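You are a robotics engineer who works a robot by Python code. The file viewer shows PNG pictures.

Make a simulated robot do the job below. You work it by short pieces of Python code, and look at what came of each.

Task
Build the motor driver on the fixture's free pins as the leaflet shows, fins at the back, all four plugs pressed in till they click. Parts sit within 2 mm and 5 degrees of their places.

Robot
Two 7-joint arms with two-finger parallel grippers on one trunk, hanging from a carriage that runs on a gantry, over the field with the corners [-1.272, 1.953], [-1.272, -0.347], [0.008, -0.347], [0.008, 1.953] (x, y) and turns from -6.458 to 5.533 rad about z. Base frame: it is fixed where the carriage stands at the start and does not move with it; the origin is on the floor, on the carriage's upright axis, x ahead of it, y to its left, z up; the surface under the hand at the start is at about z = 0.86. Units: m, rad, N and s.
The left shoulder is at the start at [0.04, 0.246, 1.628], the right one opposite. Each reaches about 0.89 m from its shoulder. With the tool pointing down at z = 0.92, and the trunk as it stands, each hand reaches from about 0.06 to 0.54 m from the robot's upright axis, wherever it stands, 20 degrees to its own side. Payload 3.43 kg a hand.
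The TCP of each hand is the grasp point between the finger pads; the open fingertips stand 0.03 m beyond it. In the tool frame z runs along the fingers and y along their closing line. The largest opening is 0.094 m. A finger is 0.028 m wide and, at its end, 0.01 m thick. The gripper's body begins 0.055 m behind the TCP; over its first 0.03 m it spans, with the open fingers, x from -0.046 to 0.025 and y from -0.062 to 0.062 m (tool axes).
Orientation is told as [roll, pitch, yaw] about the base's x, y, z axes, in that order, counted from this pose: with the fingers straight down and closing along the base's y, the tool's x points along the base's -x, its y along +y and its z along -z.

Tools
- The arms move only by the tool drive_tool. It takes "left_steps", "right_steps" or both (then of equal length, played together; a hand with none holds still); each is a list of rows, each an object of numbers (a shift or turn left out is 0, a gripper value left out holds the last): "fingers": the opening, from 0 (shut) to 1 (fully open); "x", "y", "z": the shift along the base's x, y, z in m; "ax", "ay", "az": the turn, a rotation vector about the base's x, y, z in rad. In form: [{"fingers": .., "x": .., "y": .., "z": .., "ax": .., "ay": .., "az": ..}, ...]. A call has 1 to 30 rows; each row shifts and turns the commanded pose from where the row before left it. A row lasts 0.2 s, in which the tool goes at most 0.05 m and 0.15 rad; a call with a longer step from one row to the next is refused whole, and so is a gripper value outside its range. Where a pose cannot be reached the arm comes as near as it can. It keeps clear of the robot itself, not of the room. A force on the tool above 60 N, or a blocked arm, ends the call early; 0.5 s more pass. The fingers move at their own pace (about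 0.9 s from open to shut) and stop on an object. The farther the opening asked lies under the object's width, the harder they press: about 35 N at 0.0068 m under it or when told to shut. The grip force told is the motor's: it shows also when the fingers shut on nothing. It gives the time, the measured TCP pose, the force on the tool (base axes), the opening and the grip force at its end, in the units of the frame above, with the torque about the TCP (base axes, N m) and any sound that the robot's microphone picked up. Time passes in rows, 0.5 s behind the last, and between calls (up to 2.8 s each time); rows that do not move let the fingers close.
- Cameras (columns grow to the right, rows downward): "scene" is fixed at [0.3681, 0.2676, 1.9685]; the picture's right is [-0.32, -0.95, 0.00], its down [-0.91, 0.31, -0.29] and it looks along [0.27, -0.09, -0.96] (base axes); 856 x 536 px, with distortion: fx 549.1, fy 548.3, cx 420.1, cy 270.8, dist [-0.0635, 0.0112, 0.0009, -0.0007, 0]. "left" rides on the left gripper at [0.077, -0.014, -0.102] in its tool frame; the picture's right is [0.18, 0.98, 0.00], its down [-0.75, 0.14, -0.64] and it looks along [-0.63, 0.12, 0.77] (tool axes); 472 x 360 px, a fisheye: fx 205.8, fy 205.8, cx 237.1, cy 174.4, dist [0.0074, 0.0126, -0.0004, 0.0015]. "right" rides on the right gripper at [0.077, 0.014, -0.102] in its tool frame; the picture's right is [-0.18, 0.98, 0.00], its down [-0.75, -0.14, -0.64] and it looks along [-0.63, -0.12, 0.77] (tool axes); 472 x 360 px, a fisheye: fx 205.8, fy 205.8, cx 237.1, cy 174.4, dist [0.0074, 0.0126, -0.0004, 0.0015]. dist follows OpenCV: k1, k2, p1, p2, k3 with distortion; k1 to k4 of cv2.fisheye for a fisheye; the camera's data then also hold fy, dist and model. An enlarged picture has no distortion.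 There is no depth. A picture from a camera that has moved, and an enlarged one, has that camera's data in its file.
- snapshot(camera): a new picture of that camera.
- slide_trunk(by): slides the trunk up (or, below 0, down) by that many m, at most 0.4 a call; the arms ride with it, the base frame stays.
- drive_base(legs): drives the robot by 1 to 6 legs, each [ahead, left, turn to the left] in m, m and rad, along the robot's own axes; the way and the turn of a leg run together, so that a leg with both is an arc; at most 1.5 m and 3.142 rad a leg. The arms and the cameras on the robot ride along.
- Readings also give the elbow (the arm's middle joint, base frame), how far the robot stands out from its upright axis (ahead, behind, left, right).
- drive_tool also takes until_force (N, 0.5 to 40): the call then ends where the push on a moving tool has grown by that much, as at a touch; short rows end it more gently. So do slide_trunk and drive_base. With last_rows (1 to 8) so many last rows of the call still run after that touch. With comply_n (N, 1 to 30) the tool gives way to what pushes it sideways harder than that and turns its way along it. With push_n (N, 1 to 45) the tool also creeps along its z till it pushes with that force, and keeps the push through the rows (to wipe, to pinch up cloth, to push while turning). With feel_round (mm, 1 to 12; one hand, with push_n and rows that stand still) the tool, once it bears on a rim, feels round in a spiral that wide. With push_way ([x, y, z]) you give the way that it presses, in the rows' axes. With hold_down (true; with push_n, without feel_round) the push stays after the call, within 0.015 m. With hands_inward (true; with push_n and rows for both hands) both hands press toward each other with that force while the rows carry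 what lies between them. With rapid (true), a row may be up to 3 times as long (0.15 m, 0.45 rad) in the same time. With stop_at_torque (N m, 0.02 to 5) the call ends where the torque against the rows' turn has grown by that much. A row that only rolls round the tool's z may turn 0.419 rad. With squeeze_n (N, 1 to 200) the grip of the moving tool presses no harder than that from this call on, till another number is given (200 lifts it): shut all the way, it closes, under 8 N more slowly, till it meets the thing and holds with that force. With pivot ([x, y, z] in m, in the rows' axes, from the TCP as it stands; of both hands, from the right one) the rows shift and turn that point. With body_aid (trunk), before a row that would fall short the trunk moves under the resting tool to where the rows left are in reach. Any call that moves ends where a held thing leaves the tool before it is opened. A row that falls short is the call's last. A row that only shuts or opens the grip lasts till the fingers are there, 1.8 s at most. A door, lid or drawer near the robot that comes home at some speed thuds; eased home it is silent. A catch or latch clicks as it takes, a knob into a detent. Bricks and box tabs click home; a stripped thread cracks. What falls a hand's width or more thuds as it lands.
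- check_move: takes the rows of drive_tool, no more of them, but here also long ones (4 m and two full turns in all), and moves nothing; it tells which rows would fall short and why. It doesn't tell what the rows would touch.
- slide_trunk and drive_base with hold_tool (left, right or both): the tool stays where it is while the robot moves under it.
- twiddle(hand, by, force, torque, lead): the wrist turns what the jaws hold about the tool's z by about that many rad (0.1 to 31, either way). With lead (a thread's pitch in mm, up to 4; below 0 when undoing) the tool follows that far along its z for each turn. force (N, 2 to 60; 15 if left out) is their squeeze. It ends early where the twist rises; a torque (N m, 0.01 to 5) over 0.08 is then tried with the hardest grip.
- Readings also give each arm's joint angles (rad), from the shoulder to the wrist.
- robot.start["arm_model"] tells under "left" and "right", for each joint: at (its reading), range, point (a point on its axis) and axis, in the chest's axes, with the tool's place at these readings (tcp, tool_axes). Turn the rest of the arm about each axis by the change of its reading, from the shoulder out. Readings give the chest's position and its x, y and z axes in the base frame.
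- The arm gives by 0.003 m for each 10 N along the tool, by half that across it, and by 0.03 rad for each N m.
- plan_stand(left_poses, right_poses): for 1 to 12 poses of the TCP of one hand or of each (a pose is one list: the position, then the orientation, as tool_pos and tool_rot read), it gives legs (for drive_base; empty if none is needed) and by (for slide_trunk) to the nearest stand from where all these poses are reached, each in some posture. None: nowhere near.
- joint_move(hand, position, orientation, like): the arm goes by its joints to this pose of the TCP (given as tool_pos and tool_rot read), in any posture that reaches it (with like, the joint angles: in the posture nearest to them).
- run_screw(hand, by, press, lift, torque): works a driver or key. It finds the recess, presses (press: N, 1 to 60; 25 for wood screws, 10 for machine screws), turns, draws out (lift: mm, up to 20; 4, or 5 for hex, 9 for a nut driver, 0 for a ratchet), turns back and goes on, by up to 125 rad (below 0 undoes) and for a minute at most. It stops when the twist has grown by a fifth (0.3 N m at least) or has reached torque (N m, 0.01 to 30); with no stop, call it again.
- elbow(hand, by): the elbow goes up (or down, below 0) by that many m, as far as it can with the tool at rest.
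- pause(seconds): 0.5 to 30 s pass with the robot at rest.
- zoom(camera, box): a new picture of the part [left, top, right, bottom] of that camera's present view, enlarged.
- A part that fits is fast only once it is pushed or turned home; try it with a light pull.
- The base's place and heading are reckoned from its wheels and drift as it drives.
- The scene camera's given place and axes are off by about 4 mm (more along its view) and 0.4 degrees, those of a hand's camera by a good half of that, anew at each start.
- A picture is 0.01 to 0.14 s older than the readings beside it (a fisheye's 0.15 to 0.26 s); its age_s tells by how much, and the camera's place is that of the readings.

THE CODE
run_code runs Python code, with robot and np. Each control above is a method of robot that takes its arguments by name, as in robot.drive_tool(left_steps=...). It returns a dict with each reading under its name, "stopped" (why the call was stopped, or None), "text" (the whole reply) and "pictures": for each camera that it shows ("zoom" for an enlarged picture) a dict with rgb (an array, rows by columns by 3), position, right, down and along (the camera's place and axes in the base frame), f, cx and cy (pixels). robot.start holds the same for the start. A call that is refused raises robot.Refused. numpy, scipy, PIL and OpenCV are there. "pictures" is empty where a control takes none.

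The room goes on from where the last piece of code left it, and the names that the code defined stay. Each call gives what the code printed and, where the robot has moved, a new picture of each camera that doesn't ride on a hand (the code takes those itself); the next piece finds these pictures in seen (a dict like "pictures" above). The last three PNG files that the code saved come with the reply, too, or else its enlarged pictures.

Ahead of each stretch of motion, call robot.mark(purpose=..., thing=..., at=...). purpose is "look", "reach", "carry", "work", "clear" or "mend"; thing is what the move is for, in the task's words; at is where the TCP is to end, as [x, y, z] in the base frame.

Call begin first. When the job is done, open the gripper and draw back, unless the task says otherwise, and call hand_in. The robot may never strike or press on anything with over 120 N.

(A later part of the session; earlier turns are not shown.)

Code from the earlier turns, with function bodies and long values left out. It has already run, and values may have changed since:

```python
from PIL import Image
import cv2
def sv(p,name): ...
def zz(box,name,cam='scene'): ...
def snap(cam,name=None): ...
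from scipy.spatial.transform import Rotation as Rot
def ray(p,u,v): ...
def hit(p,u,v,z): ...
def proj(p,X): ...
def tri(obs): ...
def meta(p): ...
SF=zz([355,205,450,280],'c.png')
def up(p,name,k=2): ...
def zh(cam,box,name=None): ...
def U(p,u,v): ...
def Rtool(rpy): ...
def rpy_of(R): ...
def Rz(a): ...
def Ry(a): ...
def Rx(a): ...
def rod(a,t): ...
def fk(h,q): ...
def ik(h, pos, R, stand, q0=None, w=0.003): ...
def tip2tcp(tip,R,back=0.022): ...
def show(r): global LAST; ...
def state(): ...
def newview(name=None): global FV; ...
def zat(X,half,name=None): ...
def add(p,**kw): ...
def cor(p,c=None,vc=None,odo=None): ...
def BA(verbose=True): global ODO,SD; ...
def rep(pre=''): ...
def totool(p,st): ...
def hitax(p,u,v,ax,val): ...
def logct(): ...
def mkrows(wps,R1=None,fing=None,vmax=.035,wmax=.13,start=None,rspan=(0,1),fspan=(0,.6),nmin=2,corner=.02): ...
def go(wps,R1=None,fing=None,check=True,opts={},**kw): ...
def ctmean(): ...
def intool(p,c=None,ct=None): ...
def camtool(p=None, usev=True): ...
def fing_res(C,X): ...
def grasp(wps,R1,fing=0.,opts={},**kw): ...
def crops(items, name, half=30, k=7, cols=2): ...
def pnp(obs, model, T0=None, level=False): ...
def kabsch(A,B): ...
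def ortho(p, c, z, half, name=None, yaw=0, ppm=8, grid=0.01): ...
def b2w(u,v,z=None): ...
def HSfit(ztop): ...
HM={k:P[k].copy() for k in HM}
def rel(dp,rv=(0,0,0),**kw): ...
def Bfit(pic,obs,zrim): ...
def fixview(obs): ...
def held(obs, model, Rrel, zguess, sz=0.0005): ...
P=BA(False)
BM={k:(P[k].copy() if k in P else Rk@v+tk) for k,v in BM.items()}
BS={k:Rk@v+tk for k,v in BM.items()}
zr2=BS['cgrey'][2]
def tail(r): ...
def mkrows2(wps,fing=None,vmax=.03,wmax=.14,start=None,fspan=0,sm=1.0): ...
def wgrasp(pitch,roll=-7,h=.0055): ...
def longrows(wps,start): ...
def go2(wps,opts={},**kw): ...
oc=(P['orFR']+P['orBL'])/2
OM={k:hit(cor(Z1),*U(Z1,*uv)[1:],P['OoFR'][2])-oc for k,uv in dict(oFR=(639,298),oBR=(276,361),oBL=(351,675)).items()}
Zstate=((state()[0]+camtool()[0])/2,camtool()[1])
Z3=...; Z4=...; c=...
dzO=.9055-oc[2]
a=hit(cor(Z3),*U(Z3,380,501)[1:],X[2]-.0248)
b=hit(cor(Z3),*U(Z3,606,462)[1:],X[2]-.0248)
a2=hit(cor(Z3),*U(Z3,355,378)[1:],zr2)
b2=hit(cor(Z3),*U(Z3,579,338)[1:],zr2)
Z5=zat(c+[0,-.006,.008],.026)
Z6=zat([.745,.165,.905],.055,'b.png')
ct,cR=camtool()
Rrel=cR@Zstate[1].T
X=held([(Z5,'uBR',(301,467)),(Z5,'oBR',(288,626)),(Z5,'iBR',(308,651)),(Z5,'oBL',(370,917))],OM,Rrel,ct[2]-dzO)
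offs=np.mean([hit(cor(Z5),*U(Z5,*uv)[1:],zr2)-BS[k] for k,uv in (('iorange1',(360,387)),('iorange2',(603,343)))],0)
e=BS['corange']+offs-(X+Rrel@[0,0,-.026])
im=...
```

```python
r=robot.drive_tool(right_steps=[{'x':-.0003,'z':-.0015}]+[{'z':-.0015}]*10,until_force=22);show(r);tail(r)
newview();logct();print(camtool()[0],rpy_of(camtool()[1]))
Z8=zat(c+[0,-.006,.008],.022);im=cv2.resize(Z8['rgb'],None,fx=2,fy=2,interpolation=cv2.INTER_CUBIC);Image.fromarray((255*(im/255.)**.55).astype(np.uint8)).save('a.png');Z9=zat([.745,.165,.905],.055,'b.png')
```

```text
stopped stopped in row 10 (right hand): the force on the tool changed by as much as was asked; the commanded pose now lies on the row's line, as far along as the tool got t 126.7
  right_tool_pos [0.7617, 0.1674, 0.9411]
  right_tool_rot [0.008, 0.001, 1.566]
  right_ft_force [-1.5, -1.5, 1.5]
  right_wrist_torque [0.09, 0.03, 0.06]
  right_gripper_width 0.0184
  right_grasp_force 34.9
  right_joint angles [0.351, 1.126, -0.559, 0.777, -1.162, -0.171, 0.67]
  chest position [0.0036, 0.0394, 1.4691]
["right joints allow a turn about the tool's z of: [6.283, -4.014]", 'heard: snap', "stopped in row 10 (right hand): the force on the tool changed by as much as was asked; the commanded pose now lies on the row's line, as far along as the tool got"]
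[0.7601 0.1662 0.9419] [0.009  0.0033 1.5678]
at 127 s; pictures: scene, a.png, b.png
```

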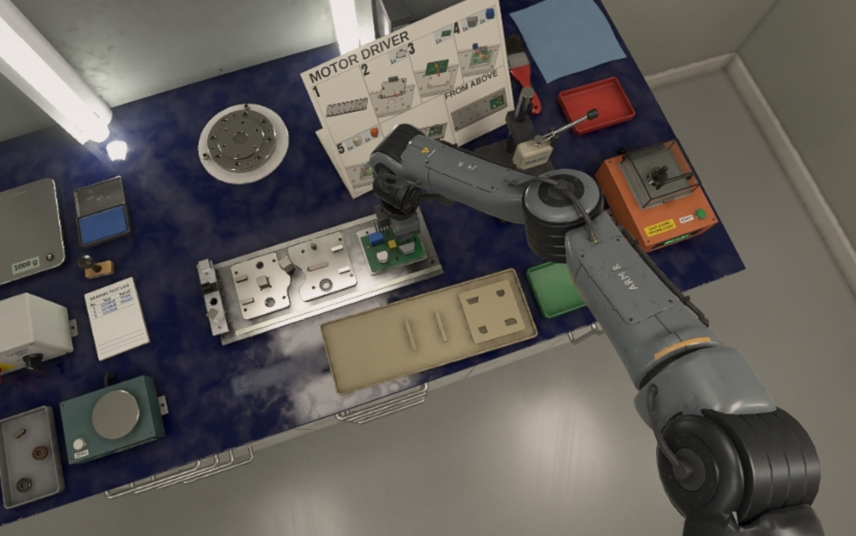

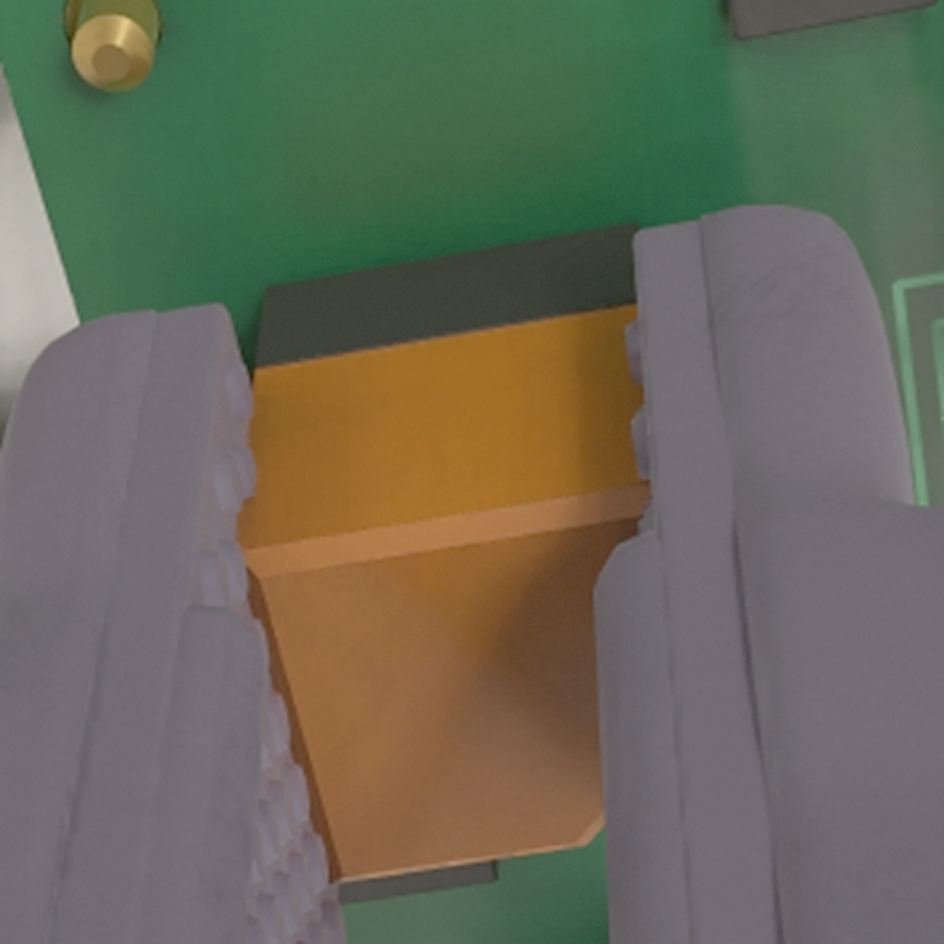

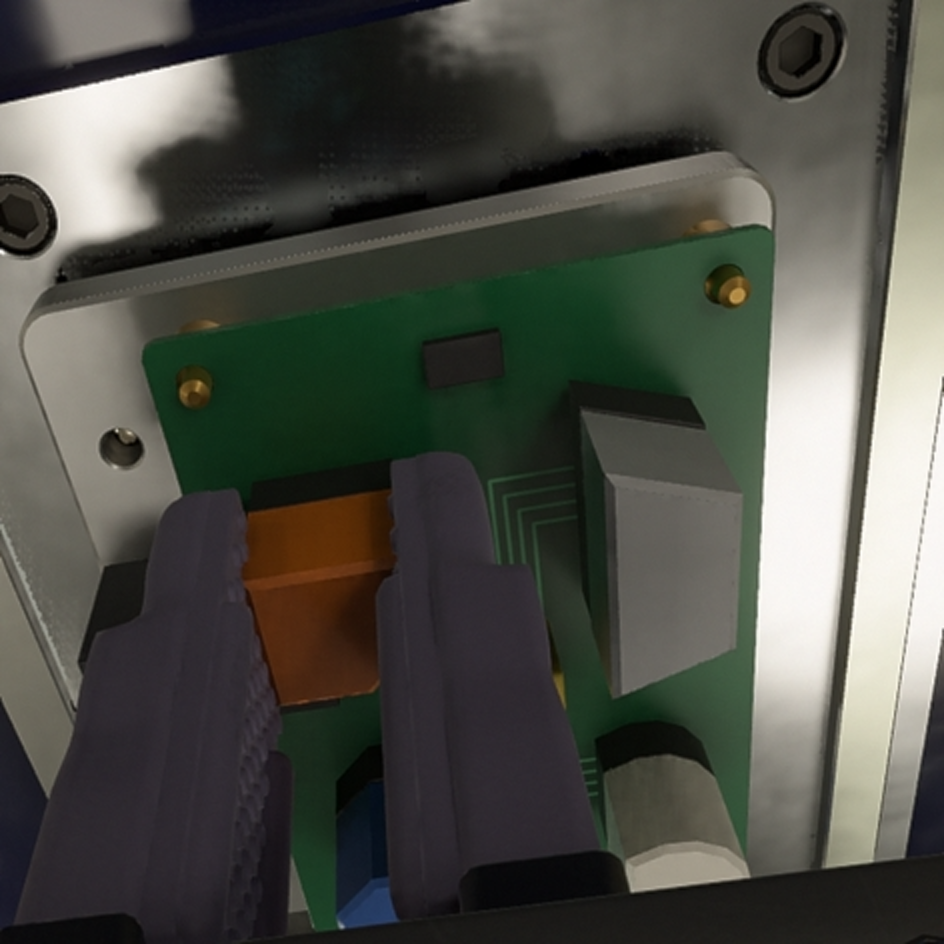

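```python
robot.mark(purpose='clear',thing='orange plug',at=[0.65,0.07,1.04])
r=robot.drive_tool(right_steps=[{'fingers':.262}]);show(r)
p0,Rn=state()
go2([([p0[0],p0[1],.99],Rn,.014),([.65,.07,1.04],Rn)],fing=1,fspan=.55)
newview();logct()
SFin=zz([355,205,450,280],'a.png');SFin['cam']='scene';Fin=zat([.745,.196,.90],.07,'b.png')
```

```text
stopped None t 127.5
  right_tool_pos [0.7623, 0.1691, 0.9418]
  right_tool_rot [0.009, 0.001, 1.566]
  right_ft_force [-0.8, -0.2, 0.6]
  right_wrist_torque [-0.01, 0.0, 0.03]
  right_gripper_width 0.0244
  right_grasp_force 0.1
  right_joint angles [0.354, 1.124, -0.56, 0.77, -1.164, -0.169, 0.665]
  chest position [0.0036, 0.0394, 1.4693]
stopped None t 130.0
  right_tool_pos [0.6497, 0.0696, 1.0403]
  right_tool_rot [0.005, 0.006, 1.568]
  right_ft_force [-0.1, -0.4, -0.5]
  right_wrist_torque [0.03, 0.0, 0.02]
  right_gripper_width 0.0943
  right_grasp_force 0.1
  right_joint angles [-0.241, 1.951, -0.89, 1.85, -0.401, 0.117, 1.51]
  chest position [0.0036, 0.0394, 1.4693]
["right joints allow a turn about the tool's z of: [1.571, -4.887]"]
at 130 s; pictures: scene, a.png, b.png
```

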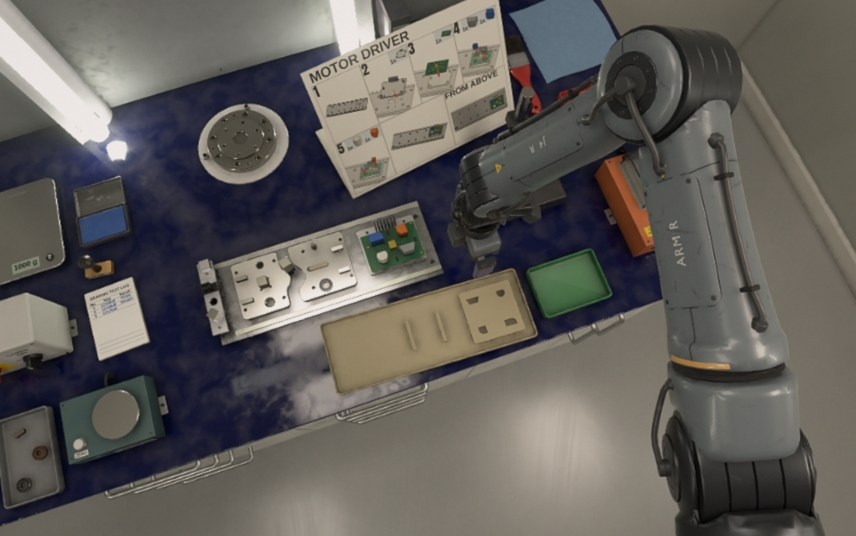

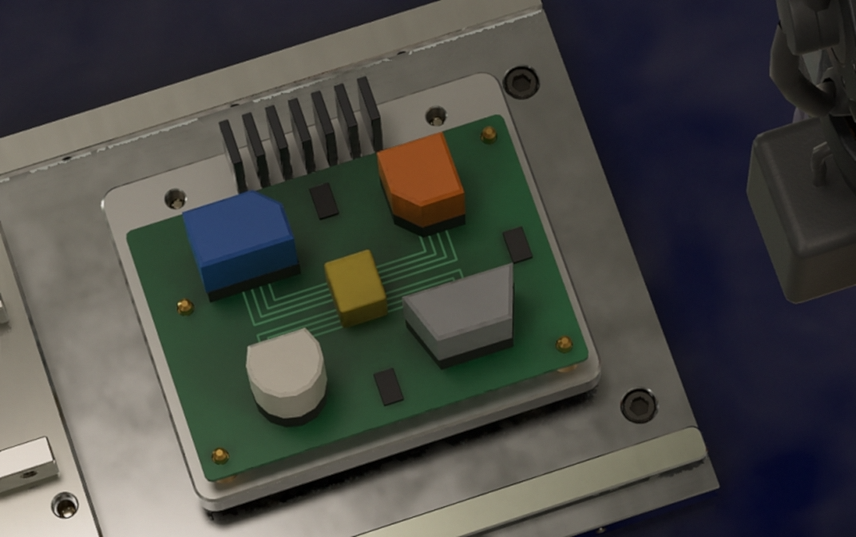

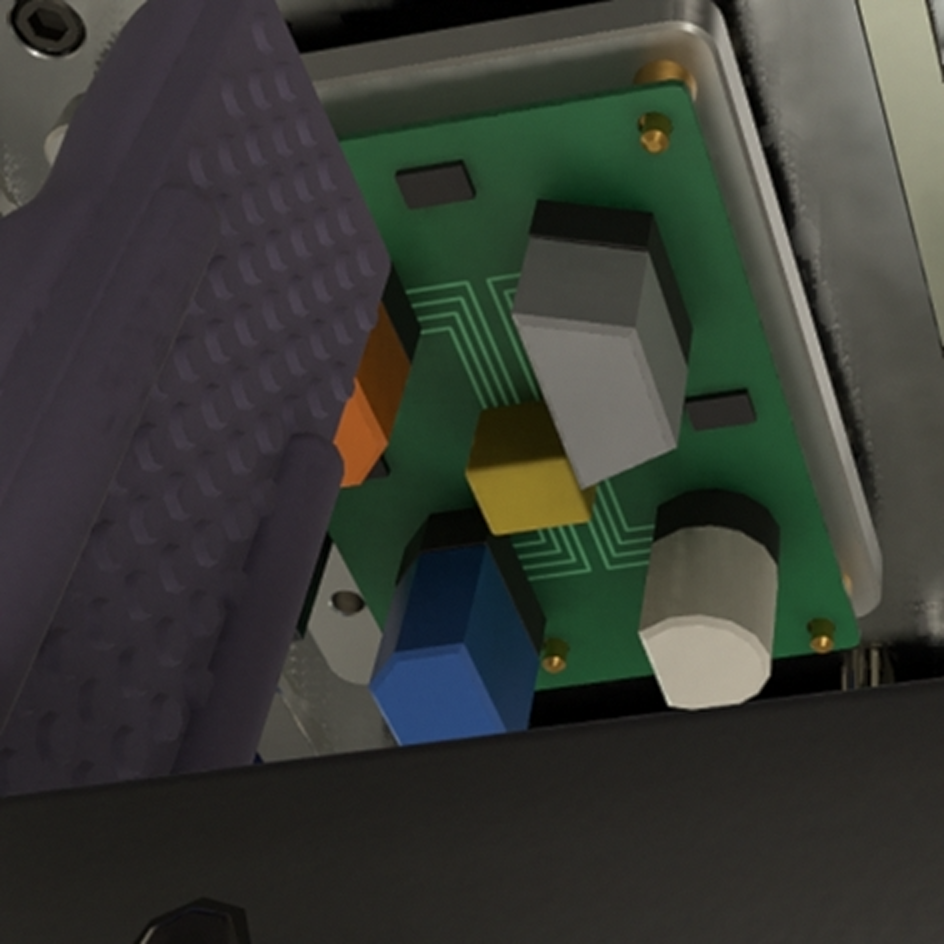

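```python
zp=np.mean([P[k][2] for k in ('pFL','pFR','pBL','pBR')]);zh_=P['HhBL'][2]
pins={k:hit(cor(SF),*uv,zp) for k,uv in dict(BL=(179.2,211.0),BR=(437.9,129.3),FL=(263.9,463.6),FR=(526.6,378.6)).items()}
for k,uv in dict(BL=(175,198),BR=(435.5,116)).items(): print('plate hole',k,(hit(cor(SFin),*uv,zh_)-pins[k])*1000)
HM={k:P[k].copy() for k in HM}
Rk,tk=kabsch([HM['h'+k] for k in pins],[pins[k]+[0,0,zh_-zp] for k in pins]);Hn={k:Rk@v+tk for k,v in HM.items()}
ks=('FL','FR','ML','BR');Rk,tk=kabsch([BM['b'+k] for k in ks],[Hn['tip'+k] for k in ks]);zb_=BS['bFL'][2]
for k,uv in dict(FL=(220,457),FR=(564,344.5),ML=(184.5,307.5),BR=(489,135.5)).items(): print('board hole',k,((hit(cor(SFin),*uv,zb_)-(Rk@BM['b'+k]+tk))*1000)[:2])
```

```text
plate hole BL [0.5838 0.2278 9.694 ]
plate hole BR [0.532  0.3297 9.694 ]
kabsch res mm [0.07 0.05 0.07 0.06] rot deg [ 0.0215 -0.0396  1.8548]
kabsch res mm [0.13 0.14 0.1  0.09] rot deg [-0.0941 -0.0852  1.9187]
board hole FL [0.5059 0.401 ]
board hole FR [0.8335 0.1153]
board hole ML [0.9057 0.4345]
board hole BR [ 0.9213 -0.0945]
at 130 s; pictures: none, as the robot has not moved
```

Request:
hand_in()

```text
Handed in.
```

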